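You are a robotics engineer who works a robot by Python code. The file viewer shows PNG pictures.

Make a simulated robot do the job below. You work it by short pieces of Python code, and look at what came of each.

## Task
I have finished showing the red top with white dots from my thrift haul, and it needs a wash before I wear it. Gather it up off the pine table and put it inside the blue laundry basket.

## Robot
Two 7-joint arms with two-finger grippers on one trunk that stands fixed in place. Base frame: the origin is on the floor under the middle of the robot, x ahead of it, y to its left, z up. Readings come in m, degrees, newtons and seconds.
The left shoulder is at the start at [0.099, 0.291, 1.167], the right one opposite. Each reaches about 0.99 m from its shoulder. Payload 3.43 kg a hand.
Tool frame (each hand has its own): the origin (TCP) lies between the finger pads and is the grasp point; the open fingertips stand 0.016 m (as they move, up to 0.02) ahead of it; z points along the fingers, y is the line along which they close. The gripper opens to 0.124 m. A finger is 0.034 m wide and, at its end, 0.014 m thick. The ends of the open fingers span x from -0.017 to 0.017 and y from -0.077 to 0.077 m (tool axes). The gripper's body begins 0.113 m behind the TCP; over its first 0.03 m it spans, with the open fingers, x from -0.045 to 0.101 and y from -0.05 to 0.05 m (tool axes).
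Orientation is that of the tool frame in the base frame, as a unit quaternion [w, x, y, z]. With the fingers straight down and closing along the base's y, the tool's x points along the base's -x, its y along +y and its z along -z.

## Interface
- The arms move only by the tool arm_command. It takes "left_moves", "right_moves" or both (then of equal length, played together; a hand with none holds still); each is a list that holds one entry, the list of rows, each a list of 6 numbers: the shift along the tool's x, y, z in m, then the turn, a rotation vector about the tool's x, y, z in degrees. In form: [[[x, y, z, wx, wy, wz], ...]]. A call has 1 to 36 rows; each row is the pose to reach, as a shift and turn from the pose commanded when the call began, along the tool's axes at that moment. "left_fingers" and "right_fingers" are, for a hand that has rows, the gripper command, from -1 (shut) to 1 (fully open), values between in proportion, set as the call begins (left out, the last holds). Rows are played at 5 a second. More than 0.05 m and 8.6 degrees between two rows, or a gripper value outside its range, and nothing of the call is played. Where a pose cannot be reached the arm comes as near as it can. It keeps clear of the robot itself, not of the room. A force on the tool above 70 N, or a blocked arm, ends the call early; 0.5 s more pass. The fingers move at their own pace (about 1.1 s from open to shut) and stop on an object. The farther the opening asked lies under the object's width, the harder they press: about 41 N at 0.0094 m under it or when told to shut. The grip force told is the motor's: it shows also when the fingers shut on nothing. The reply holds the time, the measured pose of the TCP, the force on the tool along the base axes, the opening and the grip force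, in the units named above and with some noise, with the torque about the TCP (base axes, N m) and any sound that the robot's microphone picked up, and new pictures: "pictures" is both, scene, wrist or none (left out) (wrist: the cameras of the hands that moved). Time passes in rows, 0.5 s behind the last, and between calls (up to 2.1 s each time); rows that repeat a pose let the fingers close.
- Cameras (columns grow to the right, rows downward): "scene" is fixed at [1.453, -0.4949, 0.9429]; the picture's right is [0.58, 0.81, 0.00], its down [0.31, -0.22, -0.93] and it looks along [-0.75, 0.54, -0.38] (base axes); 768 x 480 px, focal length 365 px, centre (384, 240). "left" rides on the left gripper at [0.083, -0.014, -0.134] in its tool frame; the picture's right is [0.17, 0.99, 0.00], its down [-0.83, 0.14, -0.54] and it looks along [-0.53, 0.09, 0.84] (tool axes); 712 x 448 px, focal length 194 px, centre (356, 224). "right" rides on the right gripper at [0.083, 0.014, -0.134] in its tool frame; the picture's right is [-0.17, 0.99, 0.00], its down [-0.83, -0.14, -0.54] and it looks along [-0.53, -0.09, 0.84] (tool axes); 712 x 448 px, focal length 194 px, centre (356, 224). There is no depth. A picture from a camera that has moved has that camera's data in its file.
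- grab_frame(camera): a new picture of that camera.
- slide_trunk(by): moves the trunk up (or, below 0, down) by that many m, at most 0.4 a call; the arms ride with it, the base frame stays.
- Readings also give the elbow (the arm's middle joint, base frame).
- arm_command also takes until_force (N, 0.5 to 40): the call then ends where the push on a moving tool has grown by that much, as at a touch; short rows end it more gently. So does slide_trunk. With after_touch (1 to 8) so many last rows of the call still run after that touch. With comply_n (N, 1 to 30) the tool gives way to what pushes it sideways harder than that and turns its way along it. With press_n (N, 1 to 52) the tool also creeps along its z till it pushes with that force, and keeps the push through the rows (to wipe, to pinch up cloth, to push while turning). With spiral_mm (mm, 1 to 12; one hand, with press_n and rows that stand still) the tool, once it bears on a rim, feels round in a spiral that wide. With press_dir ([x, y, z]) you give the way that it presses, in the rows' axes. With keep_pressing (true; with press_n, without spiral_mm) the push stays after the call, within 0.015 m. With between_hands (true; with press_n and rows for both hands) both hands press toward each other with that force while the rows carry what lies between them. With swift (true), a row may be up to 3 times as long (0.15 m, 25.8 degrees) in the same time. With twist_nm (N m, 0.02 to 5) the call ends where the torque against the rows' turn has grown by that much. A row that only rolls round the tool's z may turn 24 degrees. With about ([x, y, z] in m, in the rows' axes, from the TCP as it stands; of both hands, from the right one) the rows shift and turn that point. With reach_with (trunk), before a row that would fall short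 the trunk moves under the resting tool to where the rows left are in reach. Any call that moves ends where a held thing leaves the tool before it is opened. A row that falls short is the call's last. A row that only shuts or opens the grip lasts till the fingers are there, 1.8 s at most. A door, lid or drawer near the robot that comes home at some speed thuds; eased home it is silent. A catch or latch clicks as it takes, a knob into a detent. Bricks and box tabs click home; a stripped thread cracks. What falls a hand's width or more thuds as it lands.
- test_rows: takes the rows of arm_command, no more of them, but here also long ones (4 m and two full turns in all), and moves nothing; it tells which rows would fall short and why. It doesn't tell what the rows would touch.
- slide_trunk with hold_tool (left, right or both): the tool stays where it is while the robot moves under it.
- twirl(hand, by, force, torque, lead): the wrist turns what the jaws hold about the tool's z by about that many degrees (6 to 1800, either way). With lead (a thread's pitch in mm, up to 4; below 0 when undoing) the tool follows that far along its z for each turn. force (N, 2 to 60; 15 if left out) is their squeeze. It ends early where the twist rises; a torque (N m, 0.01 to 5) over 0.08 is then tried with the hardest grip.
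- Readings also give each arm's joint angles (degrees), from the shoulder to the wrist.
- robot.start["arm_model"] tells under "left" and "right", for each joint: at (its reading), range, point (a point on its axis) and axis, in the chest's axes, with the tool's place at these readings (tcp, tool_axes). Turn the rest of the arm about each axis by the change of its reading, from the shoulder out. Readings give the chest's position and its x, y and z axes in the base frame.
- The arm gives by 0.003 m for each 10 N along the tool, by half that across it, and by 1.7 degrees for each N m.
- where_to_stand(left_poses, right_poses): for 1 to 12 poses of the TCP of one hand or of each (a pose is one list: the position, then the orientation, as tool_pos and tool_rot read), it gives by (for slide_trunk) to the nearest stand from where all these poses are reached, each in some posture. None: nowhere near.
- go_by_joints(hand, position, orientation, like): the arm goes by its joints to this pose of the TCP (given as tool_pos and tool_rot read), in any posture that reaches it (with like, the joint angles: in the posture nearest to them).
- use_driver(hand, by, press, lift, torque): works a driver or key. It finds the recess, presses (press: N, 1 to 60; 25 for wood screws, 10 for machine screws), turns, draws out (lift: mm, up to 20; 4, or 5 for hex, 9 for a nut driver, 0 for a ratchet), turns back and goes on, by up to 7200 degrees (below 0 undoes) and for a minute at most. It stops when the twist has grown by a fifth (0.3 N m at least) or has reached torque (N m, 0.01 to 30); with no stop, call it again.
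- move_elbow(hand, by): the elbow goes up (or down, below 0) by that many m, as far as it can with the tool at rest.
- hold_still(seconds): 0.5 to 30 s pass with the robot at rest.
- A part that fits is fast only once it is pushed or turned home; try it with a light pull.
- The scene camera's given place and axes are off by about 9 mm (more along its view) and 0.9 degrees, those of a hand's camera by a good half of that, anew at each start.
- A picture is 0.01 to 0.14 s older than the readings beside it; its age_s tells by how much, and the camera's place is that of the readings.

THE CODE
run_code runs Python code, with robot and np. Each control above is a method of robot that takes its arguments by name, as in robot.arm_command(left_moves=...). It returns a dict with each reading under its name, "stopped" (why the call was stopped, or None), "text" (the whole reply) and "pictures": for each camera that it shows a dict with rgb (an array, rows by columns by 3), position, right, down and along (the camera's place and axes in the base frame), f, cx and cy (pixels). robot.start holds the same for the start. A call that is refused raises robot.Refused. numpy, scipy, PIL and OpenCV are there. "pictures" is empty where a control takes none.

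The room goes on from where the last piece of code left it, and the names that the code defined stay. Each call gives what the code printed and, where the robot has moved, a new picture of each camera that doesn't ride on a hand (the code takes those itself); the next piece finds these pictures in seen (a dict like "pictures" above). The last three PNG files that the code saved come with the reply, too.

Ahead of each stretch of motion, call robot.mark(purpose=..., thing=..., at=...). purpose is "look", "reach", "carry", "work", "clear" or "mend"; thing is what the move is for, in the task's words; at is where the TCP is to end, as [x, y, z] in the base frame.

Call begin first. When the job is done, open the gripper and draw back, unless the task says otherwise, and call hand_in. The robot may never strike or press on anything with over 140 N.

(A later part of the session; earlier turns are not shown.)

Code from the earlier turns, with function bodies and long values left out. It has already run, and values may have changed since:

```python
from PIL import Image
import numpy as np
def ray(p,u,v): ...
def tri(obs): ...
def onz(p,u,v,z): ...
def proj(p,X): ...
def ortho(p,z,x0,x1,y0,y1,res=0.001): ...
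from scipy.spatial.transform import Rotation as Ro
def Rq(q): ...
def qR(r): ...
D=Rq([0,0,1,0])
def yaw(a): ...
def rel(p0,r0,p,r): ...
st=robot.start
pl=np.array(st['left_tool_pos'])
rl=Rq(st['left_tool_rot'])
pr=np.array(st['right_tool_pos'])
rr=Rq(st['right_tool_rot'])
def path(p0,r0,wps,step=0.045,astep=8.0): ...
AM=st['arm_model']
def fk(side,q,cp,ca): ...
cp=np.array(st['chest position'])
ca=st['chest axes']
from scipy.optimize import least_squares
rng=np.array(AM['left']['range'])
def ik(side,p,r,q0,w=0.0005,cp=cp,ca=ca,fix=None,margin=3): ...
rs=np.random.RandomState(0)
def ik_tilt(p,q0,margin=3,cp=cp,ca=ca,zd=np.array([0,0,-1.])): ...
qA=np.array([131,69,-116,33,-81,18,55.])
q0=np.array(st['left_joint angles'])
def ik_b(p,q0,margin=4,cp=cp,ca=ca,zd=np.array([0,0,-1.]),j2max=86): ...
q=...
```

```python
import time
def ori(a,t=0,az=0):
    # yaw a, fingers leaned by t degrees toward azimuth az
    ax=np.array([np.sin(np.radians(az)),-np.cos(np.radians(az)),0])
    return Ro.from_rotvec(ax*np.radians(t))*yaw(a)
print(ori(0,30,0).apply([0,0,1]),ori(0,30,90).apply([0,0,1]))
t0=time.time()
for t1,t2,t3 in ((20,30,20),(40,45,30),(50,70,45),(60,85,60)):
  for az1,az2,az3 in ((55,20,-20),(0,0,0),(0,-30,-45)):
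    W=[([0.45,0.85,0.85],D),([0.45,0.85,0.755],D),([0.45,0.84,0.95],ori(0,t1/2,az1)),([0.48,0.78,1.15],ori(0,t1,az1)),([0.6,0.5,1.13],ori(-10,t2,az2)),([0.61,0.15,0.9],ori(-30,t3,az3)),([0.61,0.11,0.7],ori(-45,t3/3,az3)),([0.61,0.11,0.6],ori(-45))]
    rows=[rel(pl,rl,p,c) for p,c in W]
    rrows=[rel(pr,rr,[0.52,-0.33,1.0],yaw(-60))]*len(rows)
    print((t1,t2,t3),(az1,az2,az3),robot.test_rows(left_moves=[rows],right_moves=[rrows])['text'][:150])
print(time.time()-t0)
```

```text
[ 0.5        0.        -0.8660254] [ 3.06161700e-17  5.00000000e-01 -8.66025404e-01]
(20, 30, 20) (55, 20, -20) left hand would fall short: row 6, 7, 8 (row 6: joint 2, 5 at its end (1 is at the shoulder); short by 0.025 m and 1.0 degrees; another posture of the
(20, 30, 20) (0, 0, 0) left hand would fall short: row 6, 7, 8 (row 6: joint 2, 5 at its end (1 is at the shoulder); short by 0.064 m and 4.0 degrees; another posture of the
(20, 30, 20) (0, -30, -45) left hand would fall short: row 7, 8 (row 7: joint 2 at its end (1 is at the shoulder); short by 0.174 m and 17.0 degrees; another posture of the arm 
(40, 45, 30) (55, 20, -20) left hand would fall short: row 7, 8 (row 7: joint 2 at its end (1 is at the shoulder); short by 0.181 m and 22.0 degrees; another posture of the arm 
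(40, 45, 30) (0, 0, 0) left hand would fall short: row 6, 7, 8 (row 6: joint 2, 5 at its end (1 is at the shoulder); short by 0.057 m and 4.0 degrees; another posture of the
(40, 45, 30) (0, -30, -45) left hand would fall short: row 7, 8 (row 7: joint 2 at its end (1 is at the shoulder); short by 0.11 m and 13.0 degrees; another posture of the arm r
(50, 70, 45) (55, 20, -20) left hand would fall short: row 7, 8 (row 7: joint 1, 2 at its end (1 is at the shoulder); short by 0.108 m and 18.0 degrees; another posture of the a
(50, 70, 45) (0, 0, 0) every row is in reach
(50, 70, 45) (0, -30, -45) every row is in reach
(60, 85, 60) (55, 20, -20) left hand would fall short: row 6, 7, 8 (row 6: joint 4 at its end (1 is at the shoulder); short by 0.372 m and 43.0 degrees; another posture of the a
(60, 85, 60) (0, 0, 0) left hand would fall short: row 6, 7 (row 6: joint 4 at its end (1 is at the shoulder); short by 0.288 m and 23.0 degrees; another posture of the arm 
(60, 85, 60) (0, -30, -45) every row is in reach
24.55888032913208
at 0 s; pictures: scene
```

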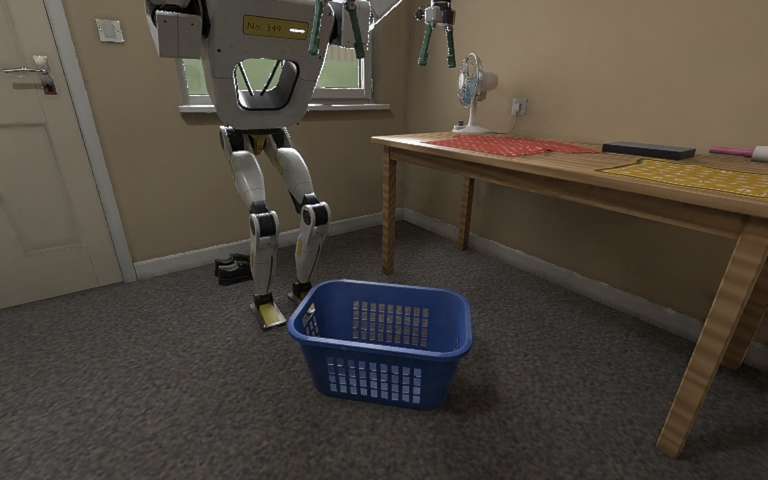

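```python
for t1,t2,t3 in ((35,55,40),(45,60,30),(45,60,45),(30,70,45),(55,65,30),(55,75,30)):
  for az1,az2,az3 in ((0,0,0),(0,-15,-30),(0,-30,-45)):
    W=[([0.45,0.85,0.85],D),([0.45,0.85,0.755],D),([0.45,0.84,0.95],ori(0,t1/2,az1)),([0.48,0.78,1.15],ori(0,t1,az1)),([0.6,0.5,1.13],ori(-10,t2,az2)),([0.61,0.15,0.9],ori(-30,t3,az3)),([0.61,0.11,0.7],ori(-45,t3/3,az3)),([0.61,0.11,0.6],ori(-45))]
    rows=[rel(pl,rl,p,c) for p,c in W]
    rrows=[rel(pr,rr,[0.52,-0.33,1.0],yaw(-60))]*len(rows)
    print((t1,t2,t3),(az1,az2,az3),robot.test_rows(left_moves=[rows],right_moves=[rrows])['text'][:130])
```

```text
(35, 55, 40) (0, 0, 0) every row is in reach
(35, 55, 40) (0, -15, -30) every row is in reach
(35, 55, 40) (0, -30, -45) every row is in reach
(45, 60, 30) (0, 0, 0) every row is in reach
(45, 60, 30) (0, -15, -30) every row is in reach
(45, 60, 30) (0, -30, -45) every row is in reach
(45, 60, 45) (0, 0, 0) every row is in reach
(45, 60, 45) (0, -15, -30) every row is in reach
(45, 60, 45) (0, -30, -45) every row is in reach
(30, 70, 45) (0, 0, 0) every row is in reach
(30, 70, 45) (0, -15, -30) every row is in reach
(30, 70, 45) (0, -30, -45) every row is in reach
(55, 65, 30) (0, 0, 0) every row is in reach
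(55, 65, 30) (0, -15, -30) every row is in reach
(55, 65, 30) (0, -30, -45) every row is in reach
(55, 75, 30) (0, 0, 0) every row is in reach
(55, 75, 30) (0, -15, -30) every row is in reach
(55, 75, 30) (0, -30, -45) every row is in reach
at 0 s; pictures: scene
```

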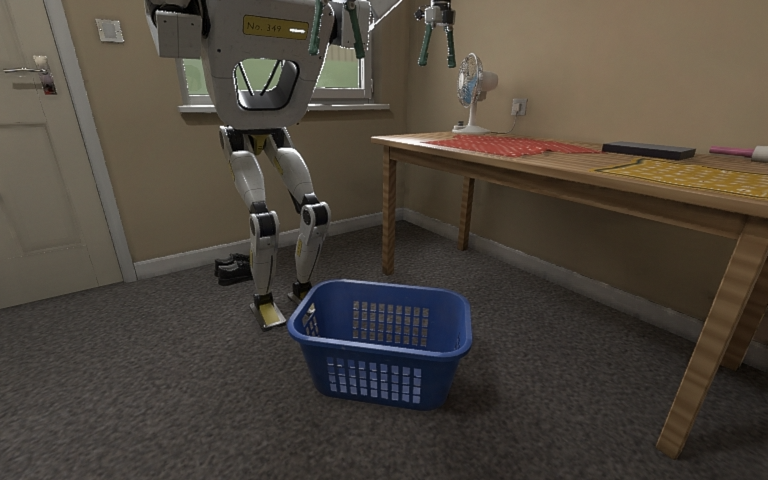

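```python
from scipy.interpolate import PchipInterpolator
def smooth(p0,r0,wps,n=None,step=0.042,astep=7.5):
    X=np.array([[0]*6]+[rel(p0,r0,p,r) for p,r in wps])
    d=np.maximum(np.linalg.norm(np.diff(X[:,:3],axis=0),axis=1)/step,np.linalg.norm(np.diff(X[:,3:],axis=0),axis=1)/astep)
    s=np.r_[0,np.cumsum(d)];f=PchipInterpolator(s,X)
    m=n or int(np.ceil(s[-1]))+2
    while True:
        w=np.minimum(1,np.minimum(np.arange(1,m+1),np.arange(m,0,-1))/3.0)
        rows=f(np.cumsum(w)/w.sum()*s[-1])
        dd=np.diff(np.vstack([np.zeros(6),rows]),axis=0)
        if n or (np.linalg.norm(dd[:,:3],axis=1).max()<0.049 and np.linalg.norm(dd[:,3:],axis=1).max()<8.4): break
        m+=1
    return rows.tolist()
def save(r,cam,name,k=2):
    p=r['pictures'][cam];im=Image.fromarray(p['rgb']);im.resize((im.width*k,im.height*k),Image.LANCZOS).save(name);return p
G=[0.45,0.85,0.80]
rows=smooth(pl,rl,[([0.445,0.74,0.92],D),([0.45,0.84,0.84],D),(G,D)])
t=robot.test_rows(left_moves=[rows])['text'];print(len(rows),t)
if t.startswith('every'):
    robot.mark(purpose='reach',thing='red top with white dots',at=[0.45,0.85,0.765])
    r=robot.arm_command(left_moves=[rows],left_fingers=0.55,pictures='wrist')
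    print(r['text']);L1=save(r,'left','a.png')
```

```text
14 every row is in reach
time: 3.3
left_tool_pos: [0.4504, 0.8507, 0.799]
left_tool_rot: [-0.001, 0.0, 1.0, 0.0]
left_force: [0.2, 0.6, -0.1]
left_wrist_torque: [0.0, -0.02, 0.03]
left_grip_width: 0.0962
left_gripper_force: 0.0
left_joint angles: [-24.6, 117.3, 2.1, 54.0, -41.7, 43.3, 90.2]
left_elbow: [0.2663, 0.6296, 1.2288]
right_tool_pos: [0.511, 0.0252, 1.0516]
right_tool_rot: [-0.001, 0.0, 1.0, 0.0]
right_force: [0.0, 0.8, -0.7]
right_wrist_torque: [0.01, -0.01, 0.0]
right_grip_width: 0.1239
right_gripper_force: 0.1
right_joint angles: [169.0, -3.4, -112.1, 92.3, -62.6, 43.1, -172.4]
right_elbow: [0.3792, -0.238, 1.4261]
left joints allow a turn about the tool's z of: [360.0, -110.0]
trunk travel left (down, up): [-0.319, 0.272]
chest position: [0.0823, -0.0, 1.1784]
chest axes: [[0.8215, 0.0, -0.5702], [0.0, 1.0, 0.0], [0.5702, 0.0, 0.8215]]
at 3 s; pictures: scene, a.png
```

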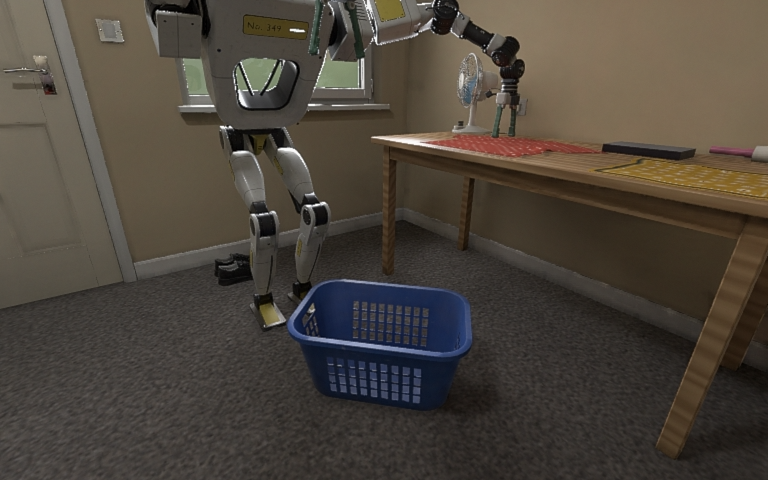

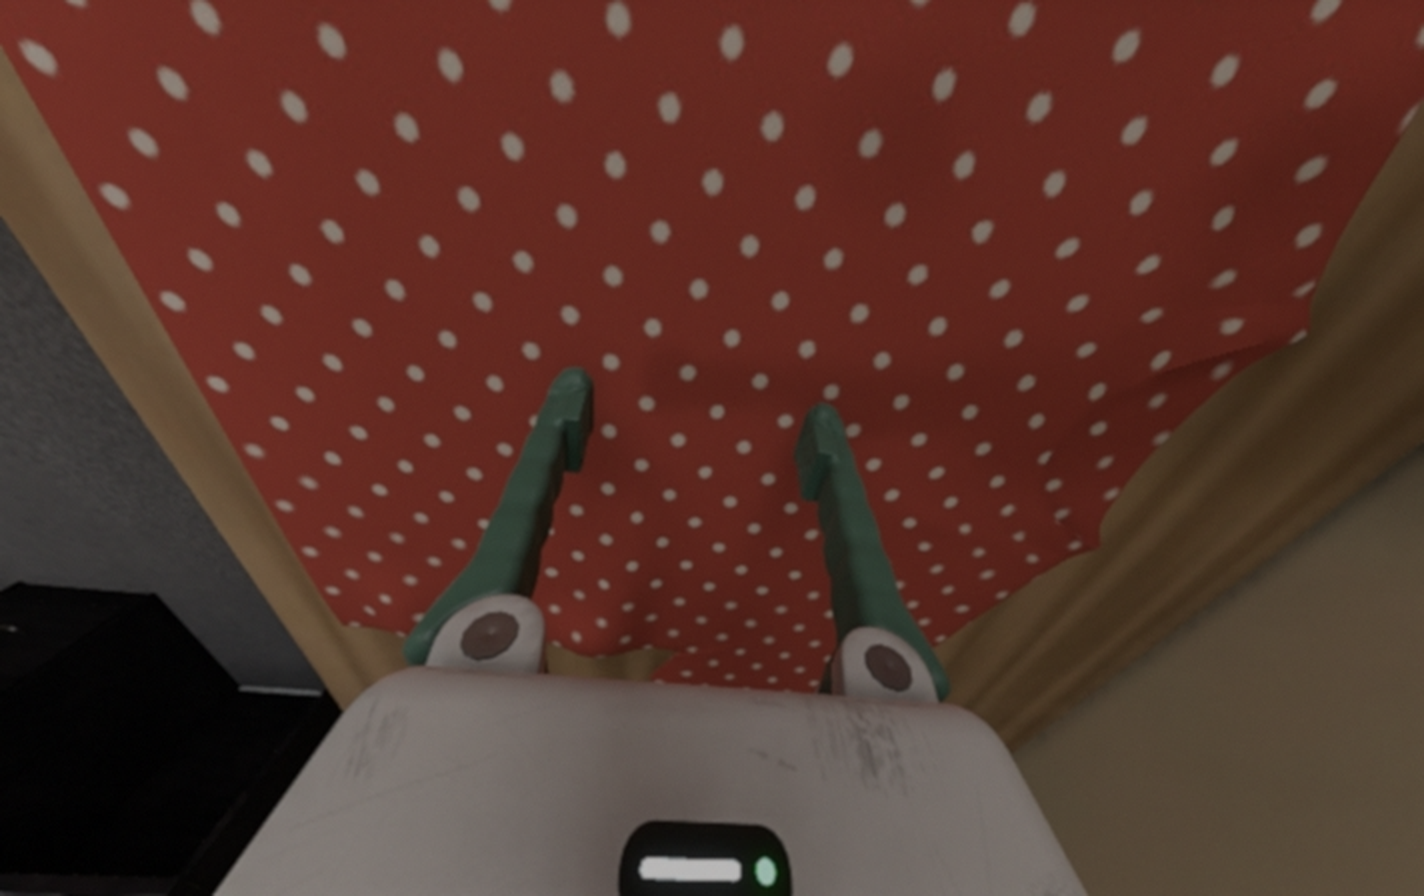

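```python
rows=[[0,0,z,0,0,0] for z in np.arange(0.005,0.0551,0.005)]
r=robot.arm_command(left_moves=[rows],until_force=3,pictures='wrist')
print(r['text']);L2=save(r,'left','a.png')
```

```text
time: 5.3
left_tool_pos: [0.4505, 0.8497, 0.7731]
left_tool_rot: [0.0, 0.0, 1.0, 0.0]
left_force: [0.5, 0.2, 1.9]
left_wrist_torque: [0.0, 0.02, 0.02]
left_grip_width: 0.0962
left_gripper_force: 0.4
left_joint angles: [-30.5, 116.9, 5.3, 52.7, -38.2, 42.7, 92.3]
left_elbow: [0.2709, 0.6348, 1.2142]
right_tool_pos: [0.5106, 0.0247, 1.0517]
right_tool_rot: [-0.001, 0.0, 1.0, 0.0]
right_force: [0.9, -0.4, -0.4]
right_wrist_torque: [0.02, -0.01, 0.02]
right_grip_width: 0.1239
right_gripper_force: 0.1
right_joint angles: [169.0, -3.4, -112.1, 92.3, -62.7, 43.1, -172.4]
right_elbow: [0.3792, -0.238, 1.4261]
left joints allow a turn about the tool's z of: [360.0, -130.0]
trunk travel left (down, up): [-0.319, 0.272]
chest position: [0.0813, -0.0002, 1.1805]
chest axes: [[0.8217, 0.0003, -0.57], [0.0, 1.0, 0.0005], [0.57, -0.0004, 0.8217]]
stopped in row 8 (left hand): the force on the tool changed by as much as was asked; the commanded pose now lies on the row's line, as far along as the tool got
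at 5 s; pictures: scene, a.png
```

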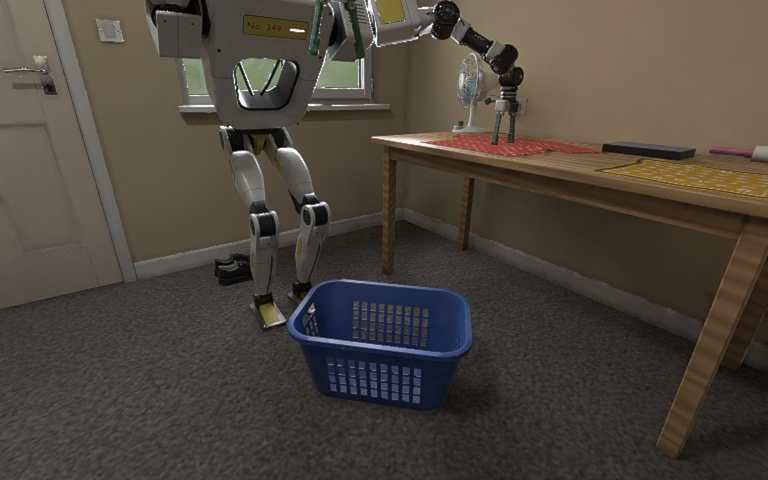

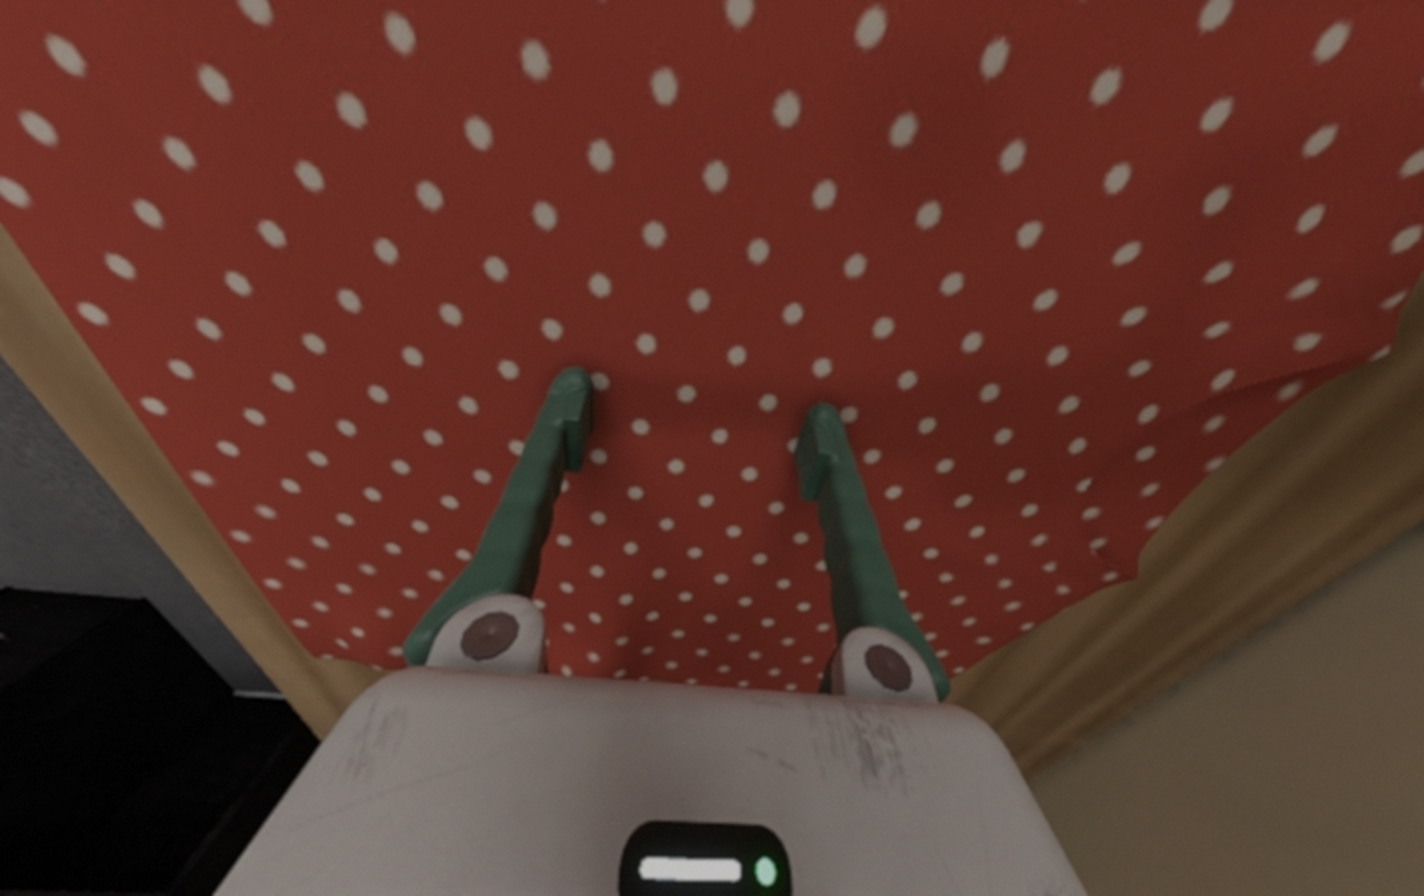

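```python
robot.mark(purpose='reach',thing='red top with white dots',at=[0.45,0.85,0.773])
r=robot.arm_command(left_moves=[[[0,0,0,0,0,0]]*6],left_fingers=-1,press_n=6,pictures='wrist')
print(r['text']);L3=save(r,'left','a.png')
```

```text
time: 11.5
left_tool_pos: [0.4506, 0.8514, 0.7701]
left_tool_rot: [0.002, -0.001, 1.0, 0.0]
left_force: [0.4, 0.3, 6.7]
left_mean force: [-0.19, -0.06, 5.87]
left_wrist_torque: [0.02, -0.01, 0.0]
left_grip_width: 0.0045
left_gripper_force: 13.3
left_joint angles: [-30.9, 116.5, 5.7, 52.8, -37.9, 42.3, 92.5]
left_elbow: [0.2714, 0.6356, 1.2095]
right_tool_pos: [0.511, 0.0241, 1.0515]
right_tool_rot: [-0.001, 0.0, 1.0, 0.0]
right_force: [-0.2, 0.5, -0.2]
right_mean force: [0.34, 0.14, 0.15]
right_wrist_torque: [-0.01, 0.0, -0.01]
right_grip_width: 0.1239
right_gripper_force: 0.0
right_joint angles: [169.0, -3.4, -112.1, 92.3, -62.7, 43.1, -172.4]
right_elbow: [0.3792, -0.238, 1.4261]
left joints allow a turn about the tool's z of: [360.0, -130.0]
trunk travel left (down, up): [-0.319, 0.272]
chest position: [0.0812, -0.0005, 1.1805]
chest axes: [[0.8218, 0.0004, -0.5698], [0.0, 1.0, 0.0007], [0.5698, -0.0006, 0.8218]]
at 12 s; pictures: scene, a.png
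```

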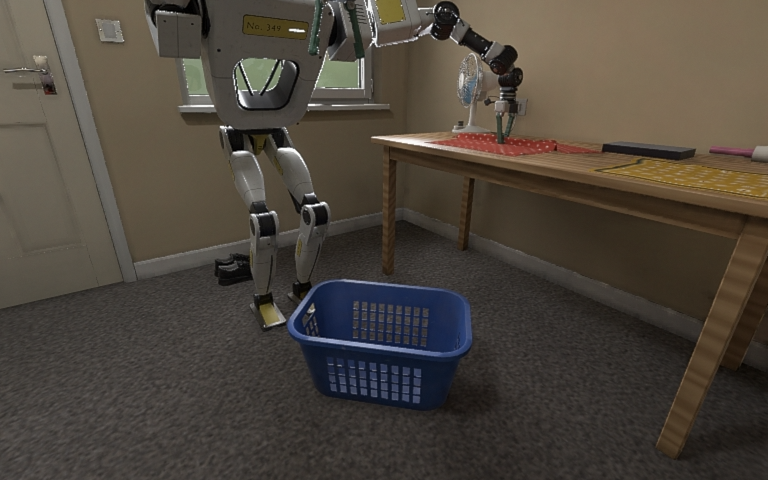

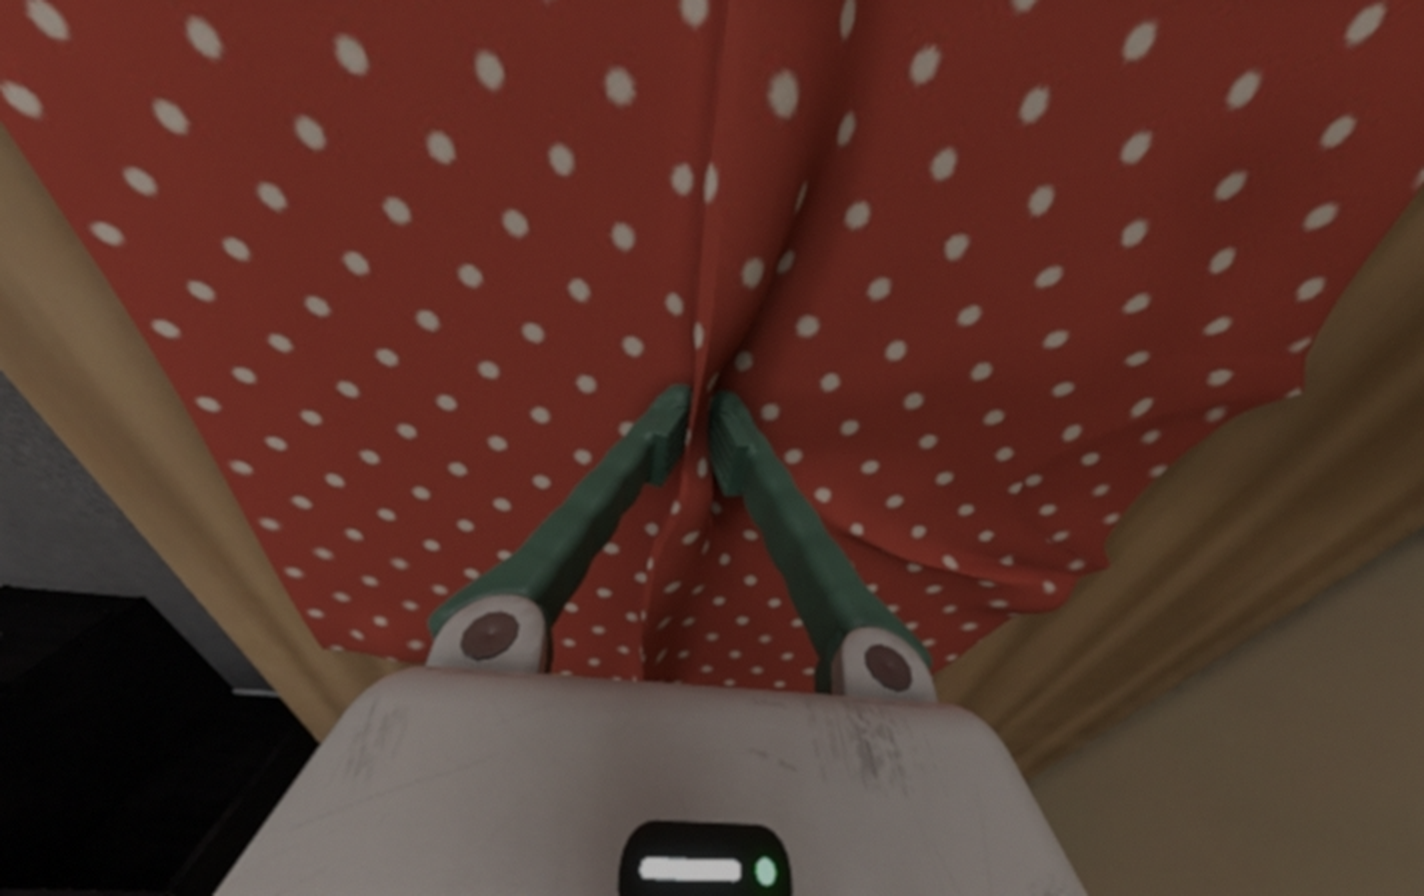

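```python
p0=np.array(r['left_tool_pos']);r0=Rq(r['left_tool_rot'])
RT=([0.52,-0.33,1.0],yaw(-60))
for (t1,t2,t3),(az1,az2,az3),ye in (((40,62,35),(0,-15,-30),-45),((40,62,35),(0,-15,-30),0),((40,62,35),(0,-15,-30),45),((30,55,30),(0,-15,-30),-45)):
    W=[([0.45,0.84,0.95],ori(0,t1/3,az1)),([0.48,0.78,1.16],ori(0,t1,az1)),([0.6,0.5,1.15],ori(ye*0.22,t2,az2)),([0.61,0.15,0.9],ori(ye*0.67,t3,az3)),([0.61,0.11,0.72],ori(ye,t3/3,az3)),([0.61,0.11,0.6],ori(ye)),([0.61,0.11,0.5],ori(ye))]
    rows=[rel(p0,r0,p,c) for p,c in W]
    rrows=[[0]*6]*2+[rel(pr,rr,*RT)]*(len(rows)-2)
    print((t1,t2,t3),ye,robot.test_rows(left_moves=[rows],right_moves=[rrows])['text'][:200])
```

```text
(40, 62, 35) -45 every row is in reach
(40, 62, 35) 0 every row is in reach
(40, 62, 35) 45 left hand would fall short: row 4, 5, 6, 7 (row 4: joint 5, 7 at its end (1 is at the shoulder); short by 0.188 m and 17.0 degrees; another posture of the arm reaches the last pose; with reach_with th
(30, 55, 30) -45 left hand would fall short: row 5, 6, 7 (row 5: joint 2 at its end (1 is at the shoulder); short by 0.128 m and 18.0 degrees; another posture of the arm reaches the last pose; with reach_with the robo
at 12 s; pictures: scene
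```

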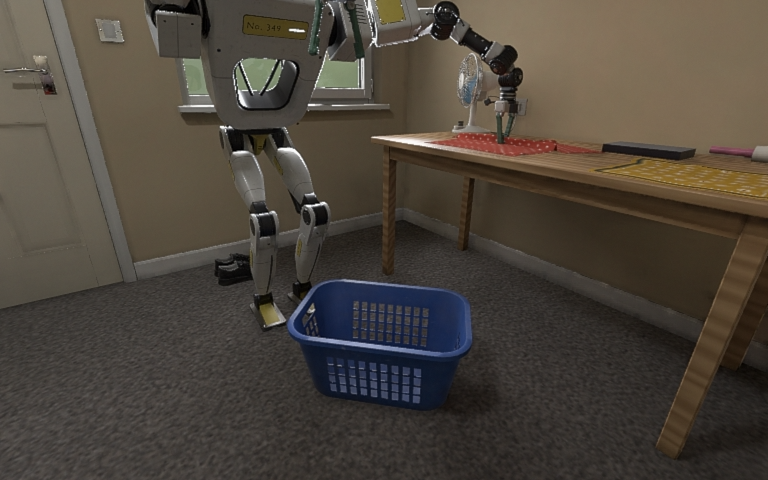

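```python
rows=smooth(p0,r0,[([0.45,0.85,0.81],D),([0.452,0.84,0.96],ori(0,13,0)),([0.48,0.78,1.16],ori(0,42,0))],step=0.032)
rrows=smooth(np.array(r['right_tool_pos']),Rq(r['right_tool_rot']),[RT],n=len(rows))
t=robot.test_rows(left_moves=[rows],right_moves=[rrows])['text'];print(len(rows),t)
if t.startswith('every'):
    robot.mark(purpose='carry',thing='red top with white dots',at=[0.48,0.78,1.16])
    r=robot.arm_command(left_moves=[rows],right_moves=[rrows],left_fingers=-1,pictures='wrist')
    print(r['text']);L4=save(r,'left','a.png');R4=save(r,'right','b.png')
```

```text
15 every row is in reach
time: 15.0
left_tool_pos: [0.4817, 0.778, 1.1568]
left_tool_rot: [0.356, -0.002, 0.935, 0.002]
left_force: [-0.6, 0.0, -0.6]
left_wrist_torque: [0.04, 0.06, 0.0]
left_grip_width: 0.0045
left_gripper_force: 13.5
left_joint angles: [72.1, 116.1, -25.7, 86.1, -61.1, 27.8, 88.4]
left_elbow: [0.0271, 0.6455, 1.312]
right_tool_pos: [0.5212, -0.3293, 1.0025]
right_tool_rot: [0.001, 0.499, 0.866, 0.0]
right_force: [-0.1, 1.1, -0.6]
right_wrist_torque: [-0.02, 0.0, 0.01]
right_grip_width: 0.1239
right_gripper_force: 0.0
right_joint angles: [167.4, 43.8, -121.5, 115.3, -77.3, 26.5, -144.0]
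right_elbow: [0.3291, -0.5377, 1.3566]
left joints allow a turn about the tool's z of: [310.0, -90.0]
right joints allow a turn about the tool's z of: [310.0, -20.0]
trunk travel left (down, up): [-0.319, 0.272]
chest position: [0.0827, 0.001, 1.1804]
chest axes: [[0.822, -0.0001, -0.5695], [0.0, 1.0, -0.0002], [0.5695, 0.0002, 0.822]]
at 15 s; pictures: scene, a.png, b.png
```

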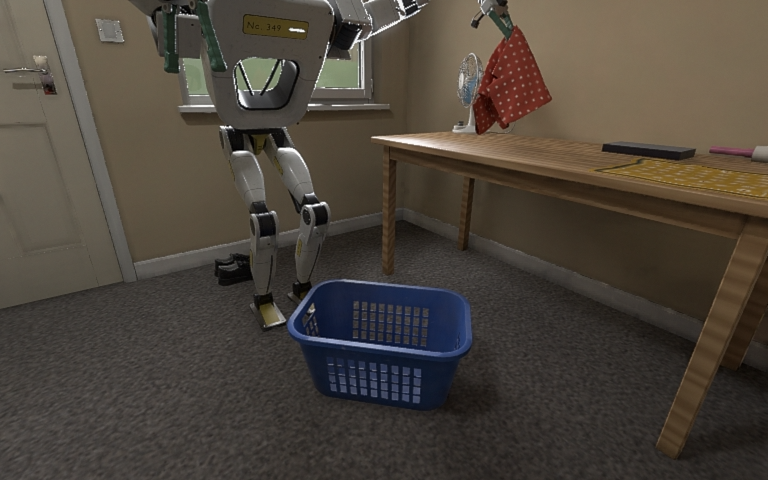

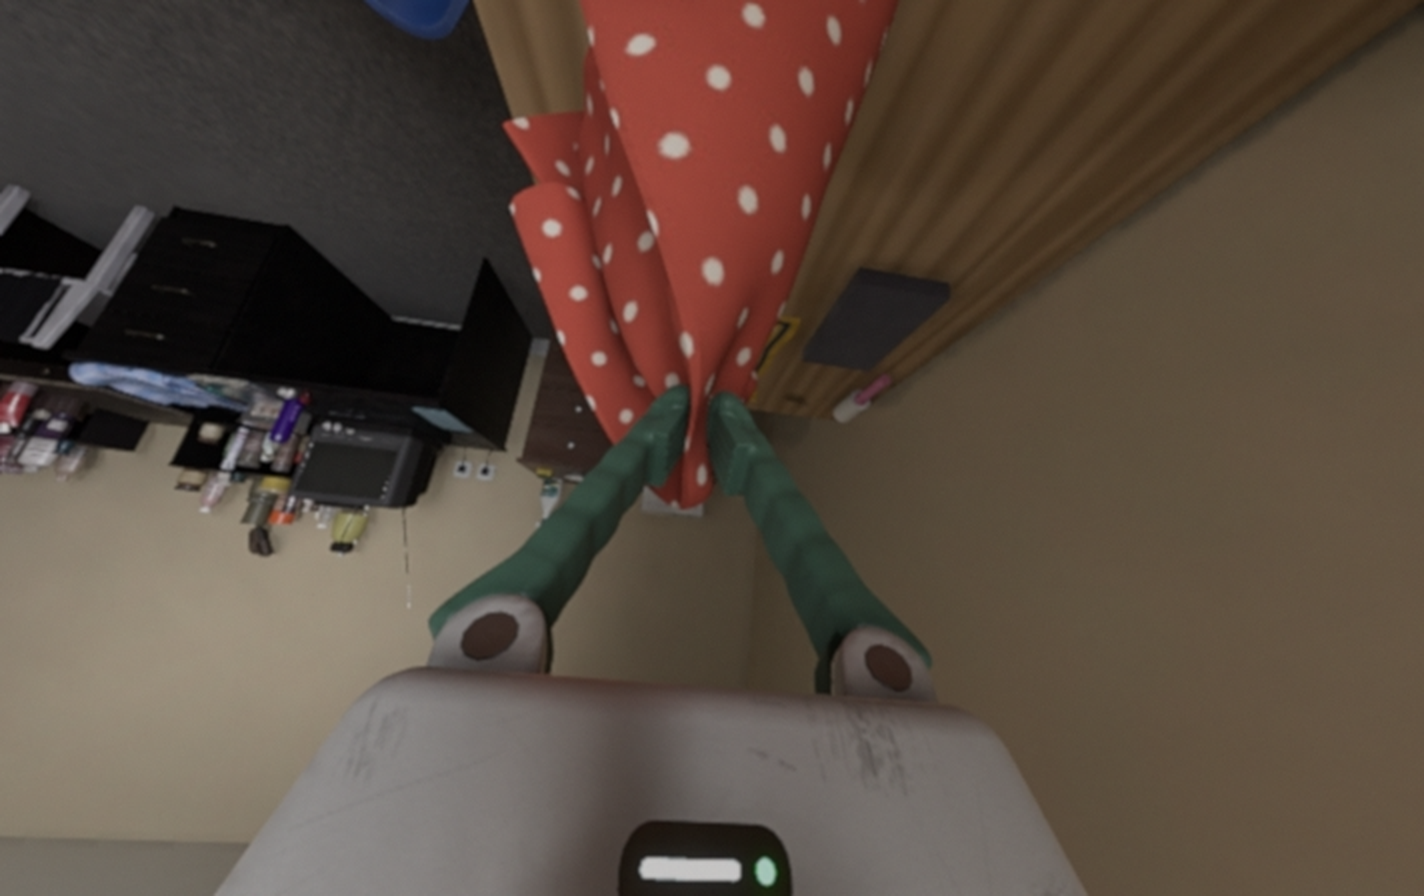

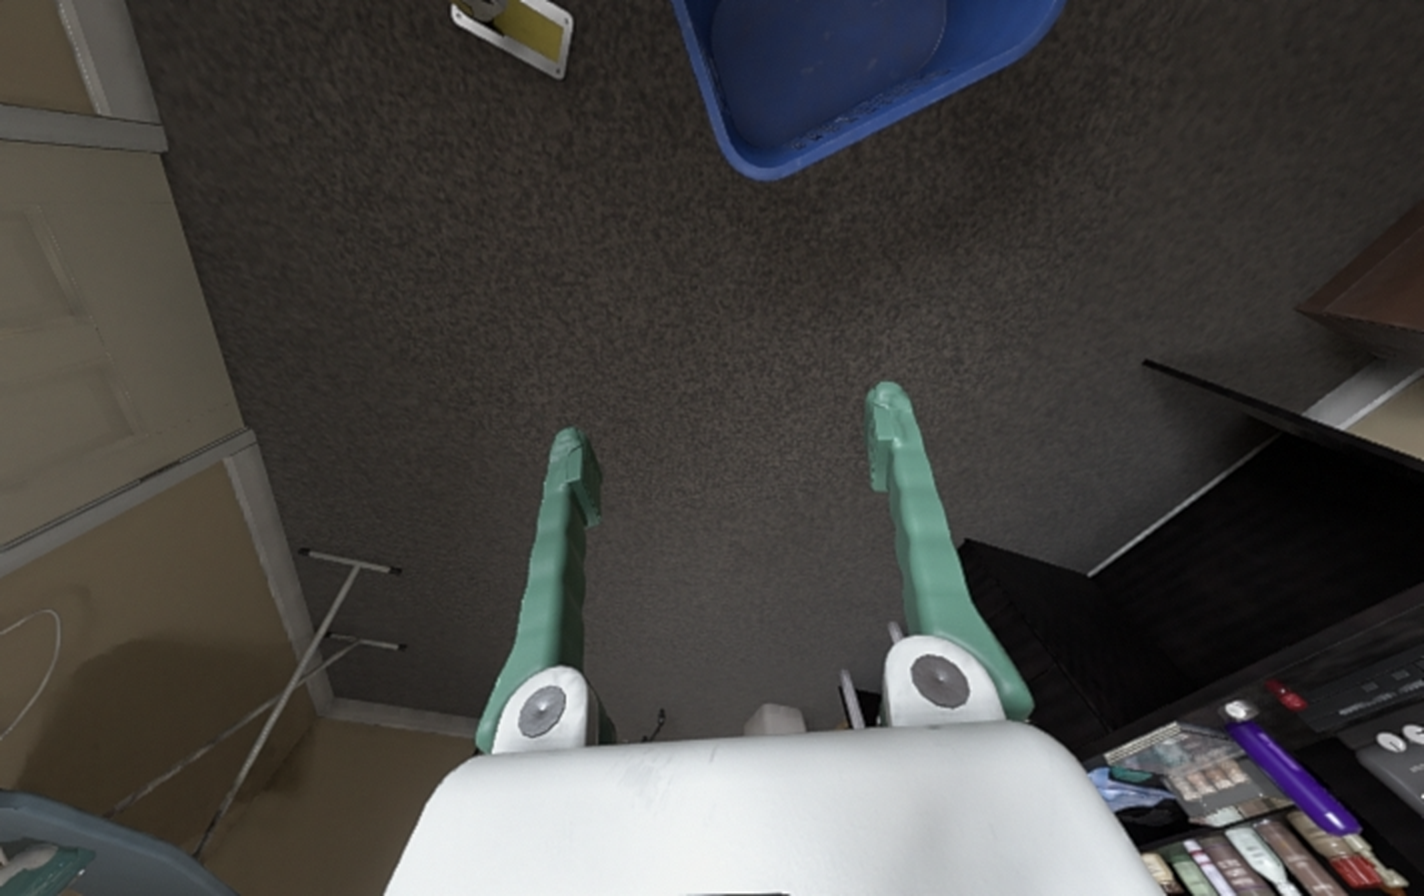

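```python
p0=np.array([0.48,0.78,1.16]);r0=ori(0,42,0)
ok=None
for ye,t2,t3 in ((0,58,30),(0,62,35),(-20,62,35),(-45,62,35)):
    rows=smooth(p0,r0,[([0.59,0.48,1.15],ori(ye*0.22,t2,-15)),([0.61,0.17,0.92],ori(ye*0.67,t3,-30)),([0.61,0.11,0.72],ori(ye))],step=0.036)
    t=robot.test_rows(left_moves=[rows+[rel(p0,r0,[0.61,0.11,0.5],ori(ye))]])['text'];print(ye,t2,t3,len(rows),t)
    if t.startswith('every'): ok=ye;break
if ok is not None:
    robot.mark(purpose='carry',thing='red top with white dots',at=[0.61,0.11,0.72])
    r=robot.arm_command(left_moves=[rows],pictures='wrist')
    print(r['text']);L5=save(r,'left','a.png')
```

```text
0 58 30 28 every row is in reach
time: 23.2
left_tool_pos: [0.608, 0.1088, 0.7153]
left_tool_rot: [-0.003, 0.001, 1.0, -0.002]
left_force: [-0.3, 0.3, -0.4]
left_wrist_torque: [-0.04, 0.0, -0.01]
left_grip_width: 0.0045
left_gripper_force: 13.8
left_joint angles: [116.7, 12.4, -100.7, 76.6, -76.0, -4.3, 154.2]
left_elbow: [0.4788, 0.3438, 1.1085]
right_tool_pos: [0.523, -0.3293, 1.0006]
right_tool_rot: [0.001, 0.499, 0.866, -0.001]
right_force: [0.1, 0.2, -0.7]
right_wrist_torque: [0.01, 0.03, -0.04]
right_grip_width: 0.1239
right_gripper_force: 0.1
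right_joint angles: [167.5, 43.6, -121.6, 115.3, -77.3, 26.5, -144.0]
right_elbow: [0.3276, -0.5371, 1.357]
left joints allow a turn about the tool's z of: [350.0, -20.0]
trunk travel left (down, up): [-0.319, 0.272]
chest position: [0.0831, -0.0001, 1.1791]
chest axes: [[0.8215, -0.0001, -0.5702], [0.0001, 1.0, 0.0], [0.5702, 0.0, 0.8215]]
at 23 s; pictures: scene, a.png
```

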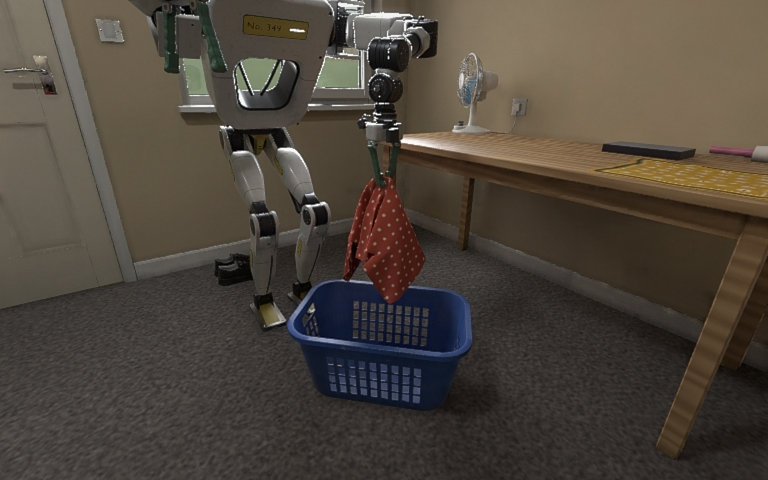

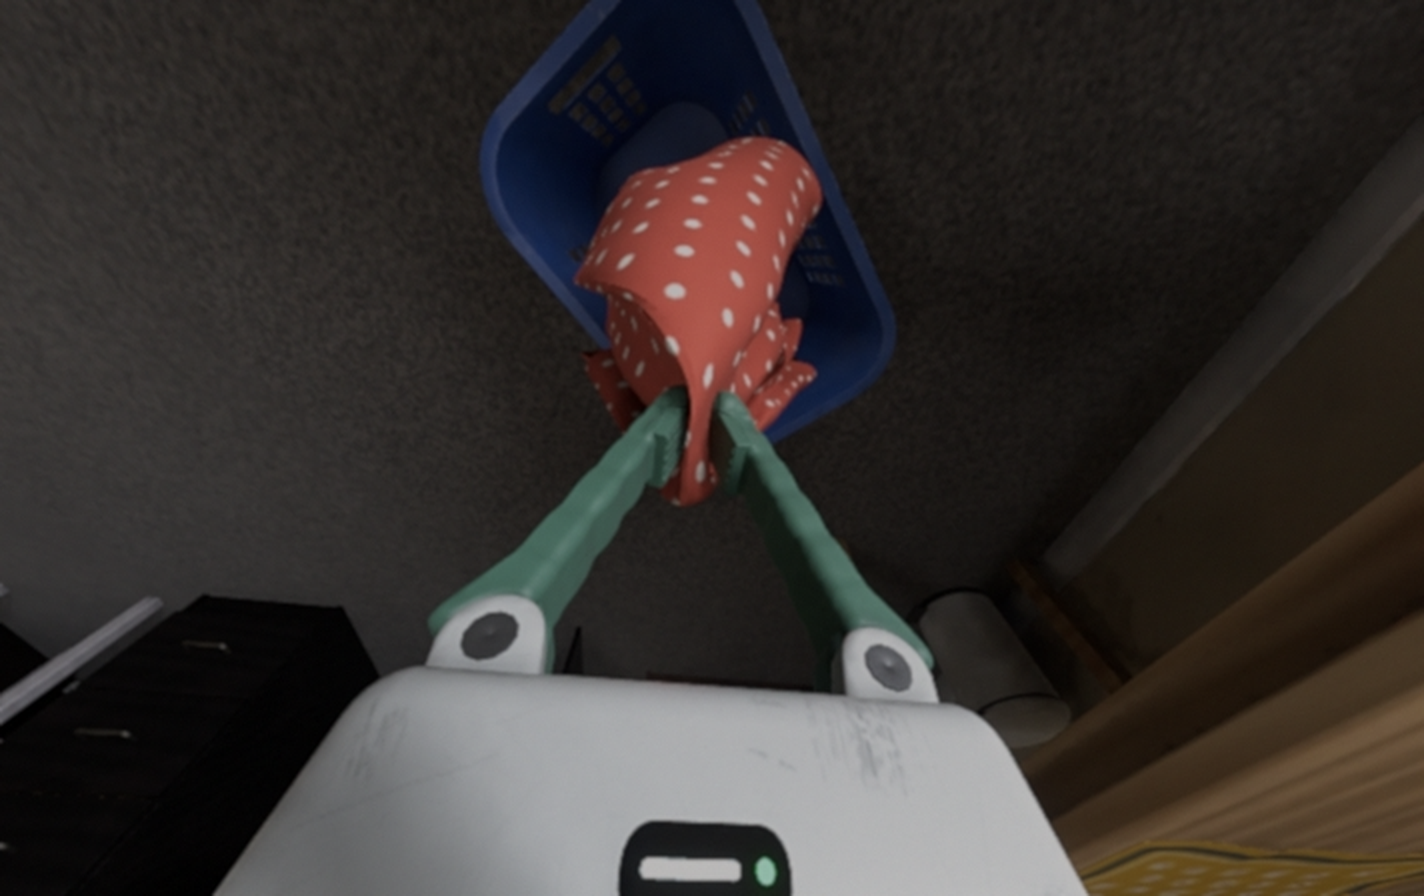

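```python
S5=robot.grab_frame(camera='scene')['pictures']['scene'];L5=robot.grab_frame(camera='left')['pictures']['left']
c0=np.array([0.61,0.11]);u=np.array([0.72,0.69]);v=np.array([-0.69,0.72])
for n,o in (('low',[(S5,390,303),(L5,292.5,177.5)]),('right',[(S5,425,259),(L5,407,187)]),('left',[(S5,343,278),(L5,317,87)])):
    x,e=tri(o);print(n,x,e,(x[:2]-c0)@u,(x[:2]-c0)@v)
Image.fromarray(S5['rgb'][130:420,260:500]).resize((960,1160),Image.LANCZOS).save('a.png')
Image.fromarray(ortho(L5,0.27,0.1,1.0,-0.35,0.55,0.001)).save('b.png')
for z in (0.25,0.2,0.15,0.1):
    print(z,robot.where_to_stand(left_poses=[[0.61,0.11,z]+qR(D)])['text'])
```

```text
low [ 7.281e-01 -1.000e-04  3.940e-01] [0.0372, 0.0372] 0.009062999999999986 -0.160761
right [0.6667 0.2325 0.4431] [0.0011, 0.0011] 0.125349 0.04907700000000003
left [0.5157 0.0141 0.3759] [0.0015, 0.0015] -0.13406699999999996 -0.003981000000000038
0.25 by: -0.3
0.2 by: -0.3
0.15 by: -0.3
0.1 by: -0.3
at 24 s; pictures: scene, a.png, b.png
```

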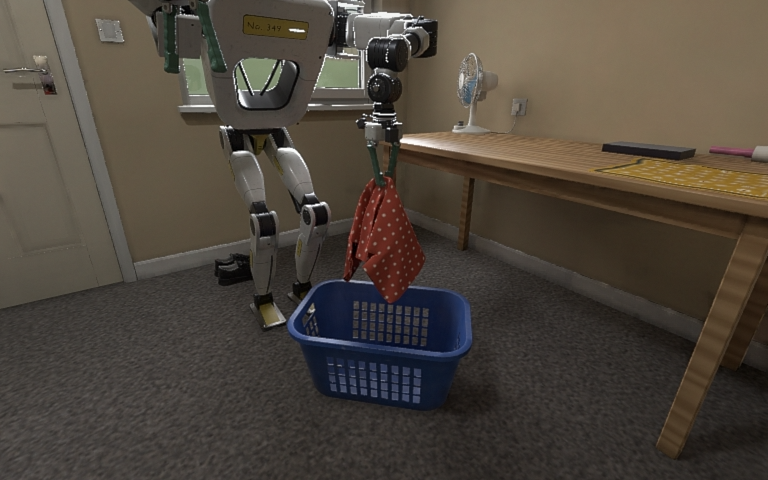

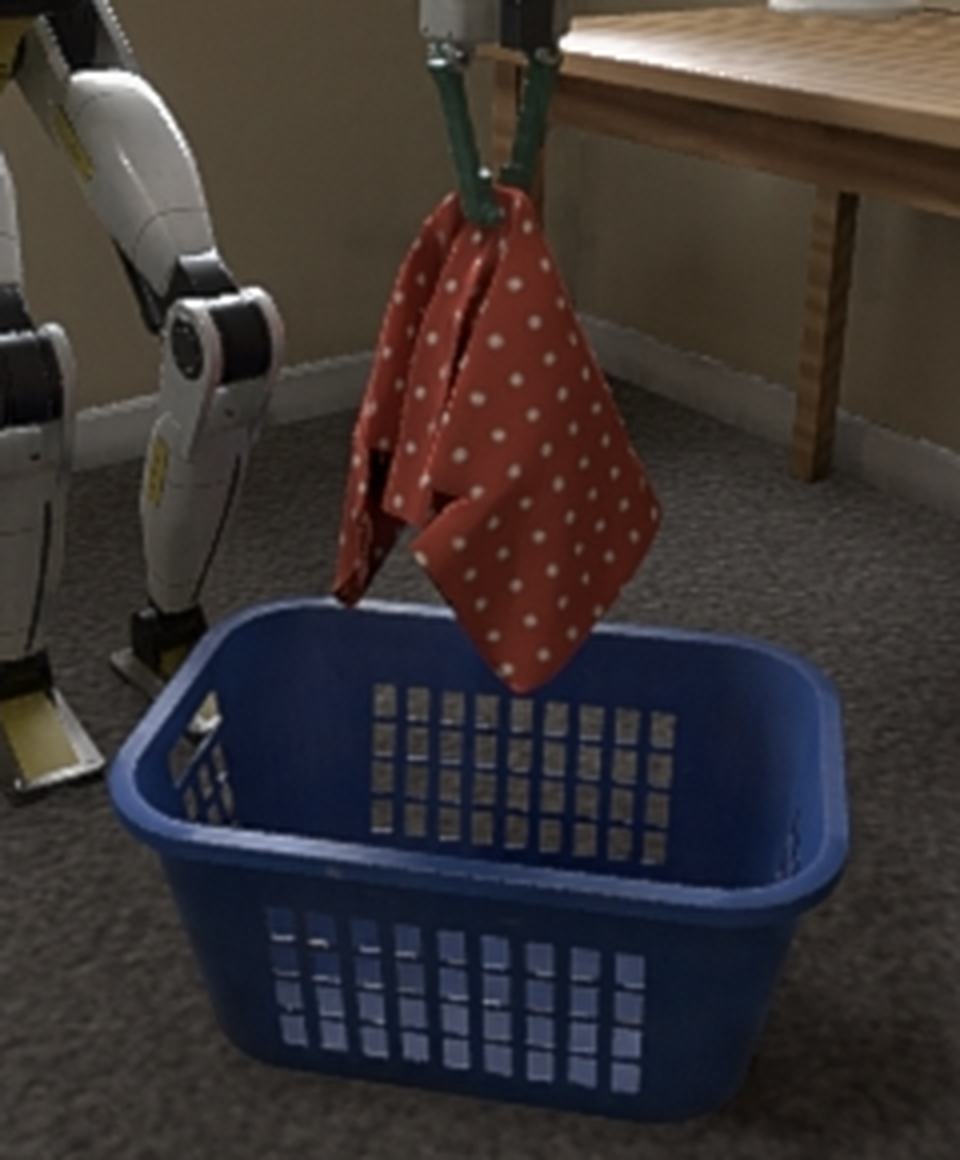

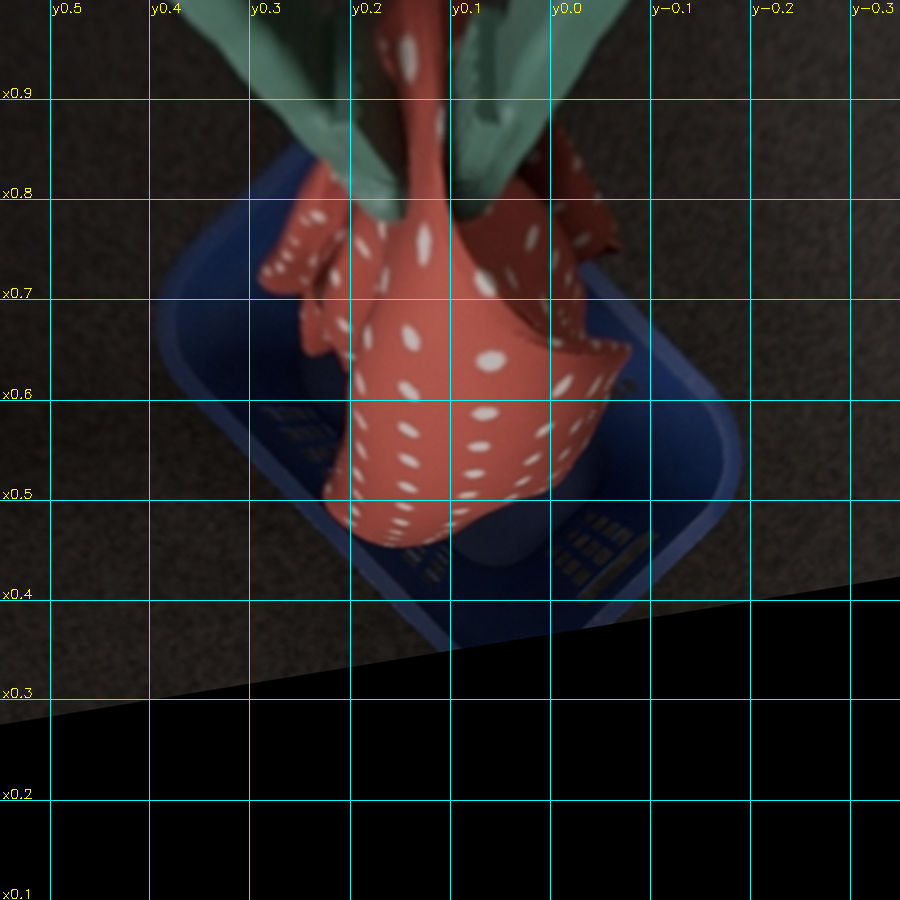

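```python
x,e=tri([(S5,363,268),(L5,292.5,177.5)]);print(x,e,(x[:2]-c0)@u,(x[:2]-c0)@v)
tcp=np.array(r['left_tool_pos'])
o,d=ray(S5,390,303)
for s in np.arange(1.0,1.2,0.02):
    x=o+s*d;print(x.round(3),round(np.linalg.norm(x-tcp),3),round((x[:2]-c0)@v,3),proj(L5,x).round(0)*2)
for z in (0.4,0.45,0.5):
    x=onz(L5,402,80,z);print('far side',x,round(np.linalg.norm(x-tcp),3),(x[:2]-c0)@v)
p0=np.array([0.61,0.11,0.72]);r0=D
for a in (0,10,15):
    print(a,robot.test_rows(left_moves=[[rel(p0,r0,[0.595,0.125,0.66],yaw(a)),rel(p0,r0,[0.6,0.12,0.5],yaw(a))]])['text'])
```

```text
[ 0.671  -0.0061  0.4817] [0.0004, 0.0004] -0.03618899999999996 -0.12568200000000004
[0.774 0.012 0.413] 0.358 -0.183 [616. 416.]
[0.76  0.022 0.402] 0.359 -0.166 [626. 404.]
[0.746 0.033 0.392] 0.36 -0.15 [636. 392.]
[0.733 0.043 0.381] 0.363 -0.133 [646. 380.]
[0.719 0.053 0.37 ] 0.367 -0.116 [656. 368.]
[0.706 0.063 0.36 ] 0.372 -0.1 [664. 358.]
[0.692 0.073 0.349] 0.377 -0.083 [674. 346.]
[0.678 0.083 0.339] 0.384 -0.066 [684. 334.]
[0.665 0.093 0.328] 0.392 -0.05 [694. 324.]
[0.651 0.104 0.317] 0.4 -0.033 [702. 312.]
far side [0.4805 0.1753 0.4   ] 0.347 0.136371
far side [0.4855 0.1664 0.45  ] 0.298 0.126513
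far side [0.4905 0.1576 0.5   ] 0.25 0.11672699999999998
0 every row is in reach
10 every row is in reach
15 every row is in reach
at 24 s; pictures: scene
```

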